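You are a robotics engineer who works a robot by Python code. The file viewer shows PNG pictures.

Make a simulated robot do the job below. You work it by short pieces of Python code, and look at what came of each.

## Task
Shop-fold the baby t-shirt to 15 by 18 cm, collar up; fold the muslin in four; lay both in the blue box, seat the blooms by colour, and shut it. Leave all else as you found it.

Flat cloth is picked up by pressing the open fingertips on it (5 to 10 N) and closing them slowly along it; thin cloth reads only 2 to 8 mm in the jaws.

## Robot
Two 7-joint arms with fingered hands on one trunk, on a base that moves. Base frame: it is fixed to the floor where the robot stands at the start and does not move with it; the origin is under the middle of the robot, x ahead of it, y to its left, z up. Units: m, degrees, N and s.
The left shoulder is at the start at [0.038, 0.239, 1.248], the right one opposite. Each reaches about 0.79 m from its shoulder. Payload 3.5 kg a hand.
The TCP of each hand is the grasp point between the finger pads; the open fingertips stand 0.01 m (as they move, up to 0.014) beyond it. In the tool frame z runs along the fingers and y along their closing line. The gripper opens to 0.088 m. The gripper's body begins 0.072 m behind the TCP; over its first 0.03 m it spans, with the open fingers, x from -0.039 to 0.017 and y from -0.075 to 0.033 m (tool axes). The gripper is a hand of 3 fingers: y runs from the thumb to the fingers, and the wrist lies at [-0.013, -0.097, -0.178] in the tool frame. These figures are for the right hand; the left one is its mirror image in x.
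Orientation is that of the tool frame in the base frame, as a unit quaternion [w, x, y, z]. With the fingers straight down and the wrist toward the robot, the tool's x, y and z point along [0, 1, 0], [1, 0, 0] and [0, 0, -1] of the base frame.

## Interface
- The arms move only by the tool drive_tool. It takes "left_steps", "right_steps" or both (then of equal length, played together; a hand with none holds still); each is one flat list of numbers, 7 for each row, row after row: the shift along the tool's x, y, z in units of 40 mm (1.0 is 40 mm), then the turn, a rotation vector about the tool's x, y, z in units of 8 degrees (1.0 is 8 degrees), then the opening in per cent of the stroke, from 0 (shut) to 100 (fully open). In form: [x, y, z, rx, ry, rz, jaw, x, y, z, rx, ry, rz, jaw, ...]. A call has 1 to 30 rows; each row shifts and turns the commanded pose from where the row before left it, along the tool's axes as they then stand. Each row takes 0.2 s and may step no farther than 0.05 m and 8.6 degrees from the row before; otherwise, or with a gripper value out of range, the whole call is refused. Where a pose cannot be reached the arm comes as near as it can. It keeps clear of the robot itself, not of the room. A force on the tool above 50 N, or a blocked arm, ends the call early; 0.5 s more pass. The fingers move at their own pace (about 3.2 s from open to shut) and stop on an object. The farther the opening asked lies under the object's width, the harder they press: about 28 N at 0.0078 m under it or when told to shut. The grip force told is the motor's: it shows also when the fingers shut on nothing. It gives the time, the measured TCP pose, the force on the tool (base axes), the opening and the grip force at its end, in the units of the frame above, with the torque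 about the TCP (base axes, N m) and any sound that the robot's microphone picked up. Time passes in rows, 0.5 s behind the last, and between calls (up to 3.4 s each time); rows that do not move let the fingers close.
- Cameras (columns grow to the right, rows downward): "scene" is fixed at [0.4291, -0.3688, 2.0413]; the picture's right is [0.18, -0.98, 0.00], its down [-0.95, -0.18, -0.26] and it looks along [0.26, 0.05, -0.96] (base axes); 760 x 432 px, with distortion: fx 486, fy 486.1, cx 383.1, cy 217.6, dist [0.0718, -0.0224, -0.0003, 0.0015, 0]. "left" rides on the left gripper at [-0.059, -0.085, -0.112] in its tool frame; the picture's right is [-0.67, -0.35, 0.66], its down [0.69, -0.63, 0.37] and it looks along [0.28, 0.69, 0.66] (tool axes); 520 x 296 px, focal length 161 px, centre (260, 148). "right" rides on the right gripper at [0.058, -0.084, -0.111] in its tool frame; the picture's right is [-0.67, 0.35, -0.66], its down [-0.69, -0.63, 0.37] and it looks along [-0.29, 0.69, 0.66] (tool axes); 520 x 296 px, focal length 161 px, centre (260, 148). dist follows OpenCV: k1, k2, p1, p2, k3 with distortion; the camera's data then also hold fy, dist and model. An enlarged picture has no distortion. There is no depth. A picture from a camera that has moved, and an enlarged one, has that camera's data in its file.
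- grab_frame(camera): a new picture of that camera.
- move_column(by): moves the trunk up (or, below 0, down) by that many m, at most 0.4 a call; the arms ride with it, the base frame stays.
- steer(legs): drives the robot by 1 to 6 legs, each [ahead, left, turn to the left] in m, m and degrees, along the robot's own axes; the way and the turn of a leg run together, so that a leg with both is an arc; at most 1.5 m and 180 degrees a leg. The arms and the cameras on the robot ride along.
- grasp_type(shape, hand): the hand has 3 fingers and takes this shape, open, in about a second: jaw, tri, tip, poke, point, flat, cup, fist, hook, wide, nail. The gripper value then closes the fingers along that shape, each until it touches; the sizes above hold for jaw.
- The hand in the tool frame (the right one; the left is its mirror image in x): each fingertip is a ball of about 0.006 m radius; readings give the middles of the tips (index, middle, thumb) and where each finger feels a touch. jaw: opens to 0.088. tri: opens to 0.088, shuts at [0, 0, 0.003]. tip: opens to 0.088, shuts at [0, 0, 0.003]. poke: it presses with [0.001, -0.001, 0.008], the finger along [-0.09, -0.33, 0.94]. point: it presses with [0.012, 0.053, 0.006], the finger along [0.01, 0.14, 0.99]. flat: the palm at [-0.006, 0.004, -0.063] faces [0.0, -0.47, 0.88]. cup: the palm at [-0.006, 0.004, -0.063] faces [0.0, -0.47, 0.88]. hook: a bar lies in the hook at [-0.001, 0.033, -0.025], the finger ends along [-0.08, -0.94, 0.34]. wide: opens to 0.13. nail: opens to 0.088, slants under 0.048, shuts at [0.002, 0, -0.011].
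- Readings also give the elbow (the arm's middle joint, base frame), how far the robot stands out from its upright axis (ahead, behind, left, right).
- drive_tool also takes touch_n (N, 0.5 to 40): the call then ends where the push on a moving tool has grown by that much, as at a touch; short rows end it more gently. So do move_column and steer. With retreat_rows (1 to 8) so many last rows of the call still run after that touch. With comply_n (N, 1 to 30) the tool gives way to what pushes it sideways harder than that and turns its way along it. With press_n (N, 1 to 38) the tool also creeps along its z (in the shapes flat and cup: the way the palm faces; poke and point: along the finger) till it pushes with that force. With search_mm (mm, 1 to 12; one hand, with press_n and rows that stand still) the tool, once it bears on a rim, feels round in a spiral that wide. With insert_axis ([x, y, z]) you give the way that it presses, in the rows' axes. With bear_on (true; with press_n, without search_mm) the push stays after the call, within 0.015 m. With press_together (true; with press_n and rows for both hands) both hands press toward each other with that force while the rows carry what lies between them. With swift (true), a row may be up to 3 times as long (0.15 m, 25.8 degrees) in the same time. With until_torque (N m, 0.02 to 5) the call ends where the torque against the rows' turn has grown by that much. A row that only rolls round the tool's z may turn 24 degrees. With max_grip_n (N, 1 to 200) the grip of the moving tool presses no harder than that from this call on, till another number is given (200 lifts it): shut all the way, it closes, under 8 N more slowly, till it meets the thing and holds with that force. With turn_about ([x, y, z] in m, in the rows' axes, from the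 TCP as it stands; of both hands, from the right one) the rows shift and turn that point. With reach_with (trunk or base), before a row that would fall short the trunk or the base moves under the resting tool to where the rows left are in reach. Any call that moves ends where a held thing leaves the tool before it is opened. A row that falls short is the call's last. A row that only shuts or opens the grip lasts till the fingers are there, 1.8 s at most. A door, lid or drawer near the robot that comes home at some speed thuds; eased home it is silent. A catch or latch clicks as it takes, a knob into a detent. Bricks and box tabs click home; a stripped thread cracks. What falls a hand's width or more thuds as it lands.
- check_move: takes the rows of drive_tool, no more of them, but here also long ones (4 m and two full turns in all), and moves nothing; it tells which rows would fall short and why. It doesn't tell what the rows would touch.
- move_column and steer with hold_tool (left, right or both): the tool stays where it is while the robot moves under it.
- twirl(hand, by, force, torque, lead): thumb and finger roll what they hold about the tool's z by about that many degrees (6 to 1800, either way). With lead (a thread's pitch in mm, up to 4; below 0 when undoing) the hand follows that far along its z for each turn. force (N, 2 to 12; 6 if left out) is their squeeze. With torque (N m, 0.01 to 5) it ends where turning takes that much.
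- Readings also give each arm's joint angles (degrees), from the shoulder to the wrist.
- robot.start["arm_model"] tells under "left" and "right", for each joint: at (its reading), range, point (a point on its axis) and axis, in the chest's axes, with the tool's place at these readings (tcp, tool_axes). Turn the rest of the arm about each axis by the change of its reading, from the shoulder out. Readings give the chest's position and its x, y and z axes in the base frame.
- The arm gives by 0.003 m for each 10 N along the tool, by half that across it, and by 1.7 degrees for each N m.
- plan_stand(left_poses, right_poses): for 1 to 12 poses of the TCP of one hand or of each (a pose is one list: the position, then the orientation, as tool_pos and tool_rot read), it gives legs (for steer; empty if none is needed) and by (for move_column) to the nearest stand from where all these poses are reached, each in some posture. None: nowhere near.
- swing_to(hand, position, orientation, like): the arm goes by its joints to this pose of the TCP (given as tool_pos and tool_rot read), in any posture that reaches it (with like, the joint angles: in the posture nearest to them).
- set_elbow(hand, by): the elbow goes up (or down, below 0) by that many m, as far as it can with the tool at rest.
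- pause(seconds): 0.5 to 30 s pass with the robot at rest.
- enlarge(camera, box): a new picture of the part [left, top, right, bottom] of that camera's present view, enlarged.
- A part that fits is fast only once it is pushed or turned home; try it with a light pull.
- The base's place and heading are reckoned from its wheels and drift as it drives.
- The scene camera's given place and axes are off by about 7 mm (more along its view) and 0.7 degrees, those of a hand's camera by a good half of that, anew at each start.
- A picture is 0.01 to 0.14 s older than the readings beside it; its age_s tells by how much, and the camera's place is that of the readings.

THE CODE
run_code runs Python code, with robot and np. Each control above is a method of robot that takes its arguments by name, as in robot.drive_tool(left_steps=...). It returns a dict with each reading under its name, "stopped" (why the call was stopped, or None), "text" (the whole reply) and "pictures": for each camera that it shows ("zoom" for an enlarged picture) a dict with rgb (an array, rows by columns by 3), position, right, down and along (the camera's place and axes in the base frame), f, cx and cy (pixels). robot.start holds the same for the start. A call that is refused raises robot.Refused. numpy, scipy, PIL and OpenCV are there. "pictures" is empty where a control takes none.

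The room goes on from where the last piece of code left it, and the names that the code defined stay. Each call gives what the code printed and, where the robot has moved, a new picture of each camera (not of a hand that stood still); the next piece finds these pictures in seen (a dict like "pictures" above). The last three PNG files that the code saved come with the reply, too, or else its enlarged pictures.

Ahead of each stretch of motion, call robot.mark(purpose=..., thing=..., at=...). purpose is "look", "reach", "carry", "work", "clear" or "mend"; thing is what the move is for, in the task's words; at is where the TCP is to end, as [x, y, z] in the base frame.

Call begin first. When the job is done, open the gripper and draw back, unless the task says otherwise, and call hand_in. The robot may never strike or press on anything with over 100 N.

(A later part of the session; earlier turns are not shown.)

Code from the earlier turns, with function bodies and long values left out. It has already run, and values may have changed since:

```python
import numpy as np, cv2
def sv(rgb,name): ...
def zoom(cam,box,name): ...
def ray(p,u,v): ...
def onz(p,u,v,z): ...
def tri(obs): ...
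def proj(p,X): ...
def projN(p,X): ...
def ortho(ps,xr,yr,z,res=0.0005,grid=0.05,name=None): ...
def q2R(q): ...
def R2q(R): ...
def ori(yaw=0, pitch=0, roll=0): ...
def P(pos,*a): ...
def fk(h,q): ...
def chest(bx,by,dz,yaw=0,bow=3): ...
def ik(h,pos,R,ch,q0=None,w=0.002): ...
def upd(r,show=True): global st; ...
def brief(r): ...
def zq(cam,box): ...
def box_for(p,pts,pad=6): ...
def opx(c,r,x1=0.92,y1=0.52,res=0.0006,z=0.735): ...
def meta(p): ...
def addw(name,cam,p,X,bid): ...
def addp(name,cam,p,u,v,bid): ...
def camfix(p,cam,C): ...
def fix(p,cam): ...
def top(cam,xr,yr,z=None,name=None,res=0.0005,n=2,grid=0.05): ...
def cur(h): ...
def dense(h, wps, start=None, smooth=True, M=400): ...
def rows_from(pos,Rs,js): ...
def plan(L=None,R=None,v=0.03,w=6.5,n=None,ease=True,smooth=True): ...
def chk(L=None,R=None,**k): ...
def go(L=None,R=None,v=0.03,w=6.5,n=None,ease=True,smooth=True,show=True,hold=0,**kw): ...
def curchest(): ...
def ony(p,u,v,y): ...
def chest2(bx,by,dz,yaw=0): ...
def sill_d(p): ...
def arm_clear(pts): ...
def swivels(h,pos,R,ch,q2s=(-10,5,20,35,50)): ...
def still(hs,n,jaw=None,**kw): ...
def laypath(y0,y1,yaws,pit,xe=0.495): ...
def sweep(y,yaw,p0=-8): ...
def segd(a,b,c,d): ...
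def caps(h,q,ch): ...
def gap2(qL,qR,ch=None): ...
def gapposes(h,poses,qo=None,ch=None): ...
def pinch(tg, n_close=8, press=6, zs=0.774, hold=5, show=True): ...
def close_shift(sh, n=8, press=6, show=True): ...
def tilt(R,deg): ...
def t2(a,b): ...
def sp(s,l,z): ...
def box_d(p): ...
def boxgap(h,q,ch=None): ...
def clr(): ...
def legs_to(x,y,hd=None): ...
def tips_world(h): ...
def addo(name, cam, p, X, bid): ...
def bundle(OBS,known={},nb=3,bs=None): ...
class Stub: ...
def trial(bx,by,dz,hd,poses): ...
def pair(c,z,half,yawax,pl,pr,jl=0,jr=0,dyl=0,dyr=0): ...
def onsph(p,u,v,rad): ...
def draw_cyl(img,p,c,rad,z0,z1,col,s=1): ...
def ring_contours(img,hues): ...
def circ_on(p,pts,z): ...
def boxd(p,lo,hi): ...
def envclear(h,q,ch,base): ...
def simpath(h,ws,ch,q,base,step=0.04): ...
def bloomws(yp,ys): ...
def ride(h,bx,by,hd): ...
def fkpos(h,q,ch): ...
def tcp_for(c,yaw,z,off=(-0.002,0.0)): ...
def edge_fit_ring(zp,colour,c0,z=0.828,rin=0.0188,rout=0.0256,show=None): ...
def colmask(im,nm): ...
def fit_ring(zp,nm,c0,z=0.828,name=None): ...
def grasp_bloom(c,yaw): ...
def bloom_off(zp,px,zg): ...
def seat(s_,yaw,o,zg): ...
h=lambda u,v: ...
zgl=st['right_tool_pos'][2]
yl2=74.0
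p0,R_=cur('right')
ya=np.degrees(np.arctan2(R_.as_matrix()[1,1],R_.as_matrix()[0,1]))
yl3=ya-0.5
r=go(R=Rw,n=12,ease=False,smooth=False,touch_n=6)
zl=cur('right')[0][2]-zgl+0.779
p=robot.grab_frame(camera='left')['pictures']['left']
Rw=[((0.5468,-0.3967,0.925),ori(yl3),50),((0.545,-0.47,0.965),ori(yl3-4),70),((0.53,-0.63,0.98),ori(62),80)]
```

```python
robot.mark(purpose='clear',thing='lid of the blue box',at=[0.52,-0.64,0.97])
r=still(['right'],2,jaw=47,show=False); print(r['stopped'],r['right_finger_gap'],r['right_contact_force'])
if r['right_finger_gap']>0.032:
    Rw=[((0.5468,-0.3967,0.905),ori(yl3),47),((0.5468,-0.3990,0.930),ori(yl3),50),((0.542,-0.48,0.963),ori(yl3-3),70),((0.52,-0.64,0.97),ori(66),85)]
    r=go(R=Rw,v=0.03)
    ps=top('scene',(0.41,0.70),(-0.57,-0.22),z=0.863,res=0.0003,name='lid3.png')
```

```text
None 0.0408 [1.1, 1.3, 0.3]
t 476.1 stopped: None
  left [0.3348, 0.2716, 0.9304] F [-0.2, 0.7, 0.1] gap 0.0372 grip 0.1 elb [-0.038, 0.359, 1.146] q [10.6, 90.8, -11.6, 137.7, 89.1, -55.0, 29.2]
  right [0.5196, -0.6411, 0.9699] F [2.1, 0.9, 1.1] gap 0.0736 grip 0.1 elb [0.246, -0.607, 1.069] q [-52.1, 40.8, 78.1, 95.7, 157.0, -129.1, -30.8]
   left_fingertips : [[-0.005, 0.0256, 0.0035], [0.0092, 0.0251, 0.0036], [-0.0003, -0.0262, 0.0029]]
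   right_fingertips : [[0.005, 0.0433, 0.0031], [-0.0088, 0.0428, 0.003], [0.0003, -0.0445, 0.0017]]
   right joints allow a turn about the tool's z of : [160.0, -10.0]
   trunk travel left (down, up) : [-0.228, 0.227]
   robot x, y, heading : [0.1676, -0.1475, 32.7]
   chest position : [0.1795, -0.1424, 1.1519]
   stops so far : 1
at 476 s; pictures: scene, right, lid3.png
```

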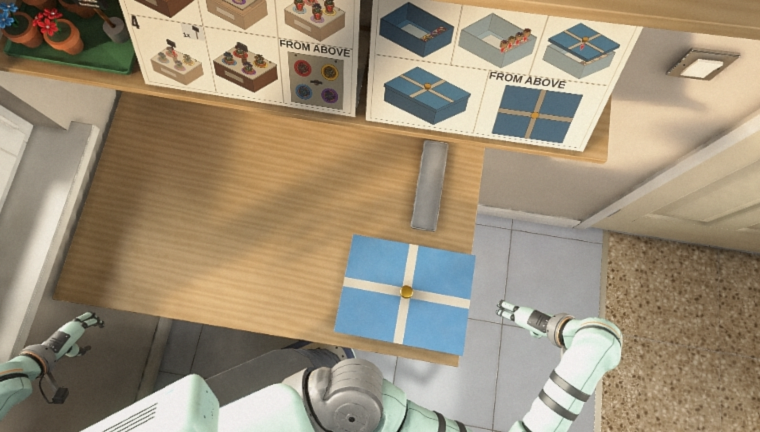

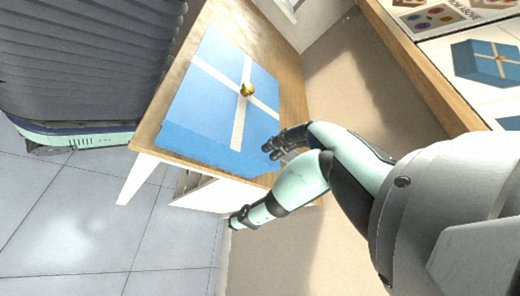

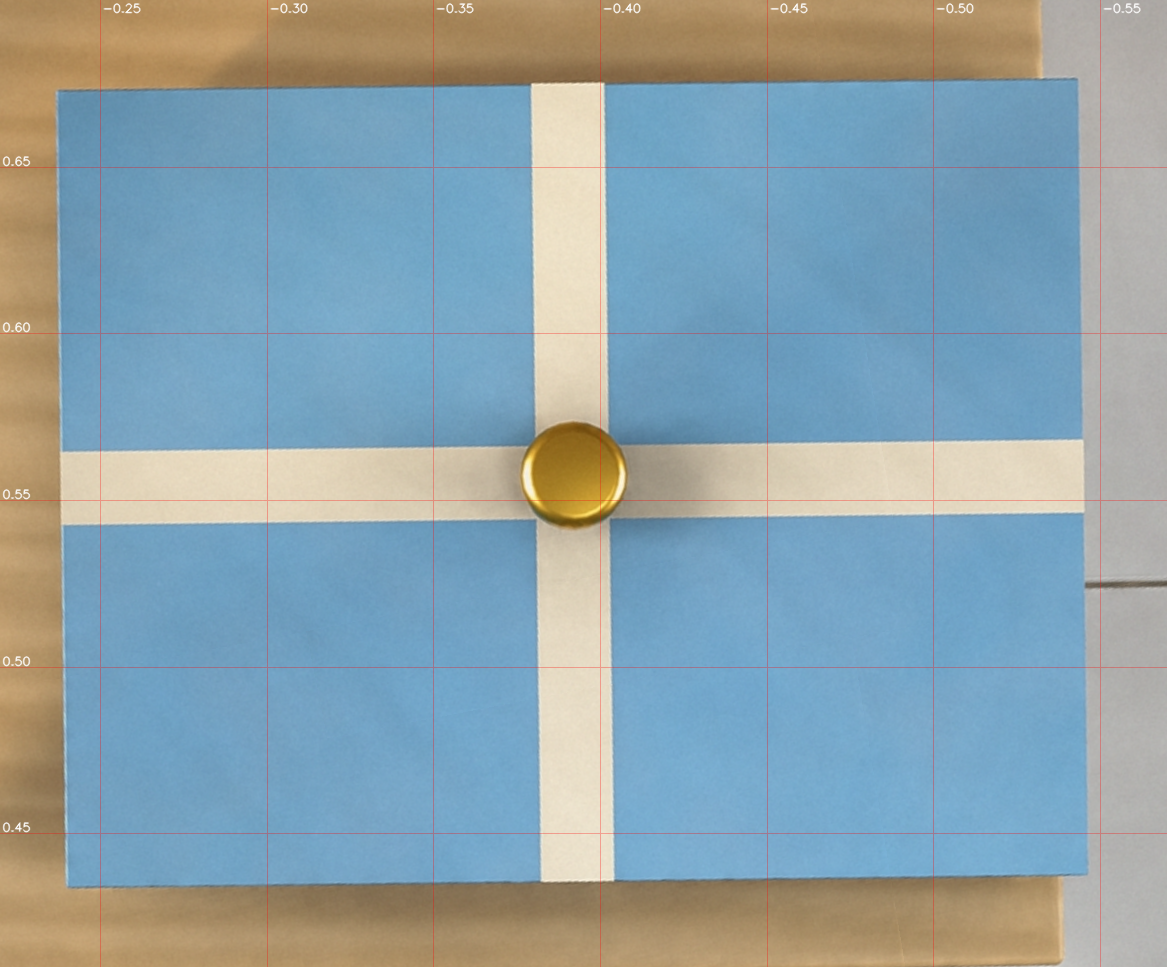

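```python
p=zoom('right',[140,10,300,200],'z1.png')
p=zoom('scene',[360,0,650,160],'z2.png')
p=zoom('right',[145,105,265,190],'z3.png')
```

```text
(296, 520, 3)
(434, 760, 3)
(296, 520, 3)
at 476 s; pictures: z1.png, z2.png, z3.png
```

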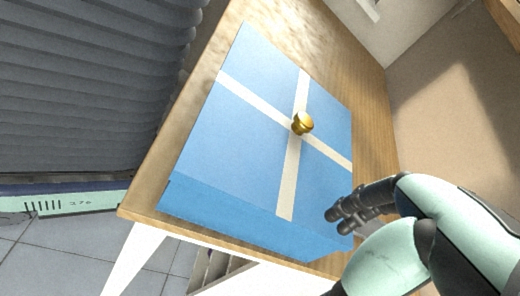

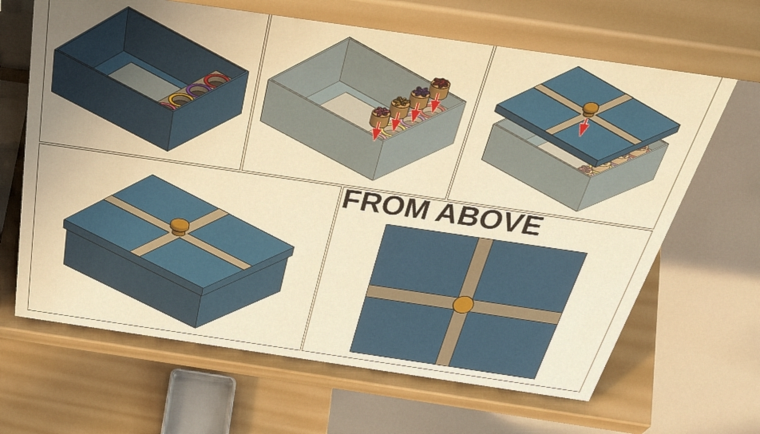

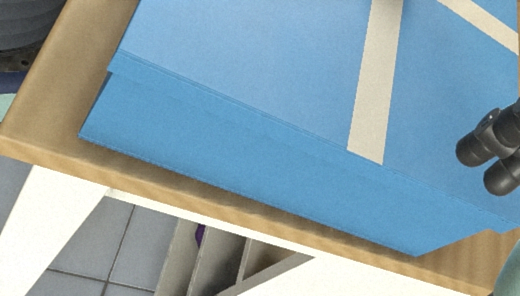

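Request:
hand_in()

```text
Handed in.
```

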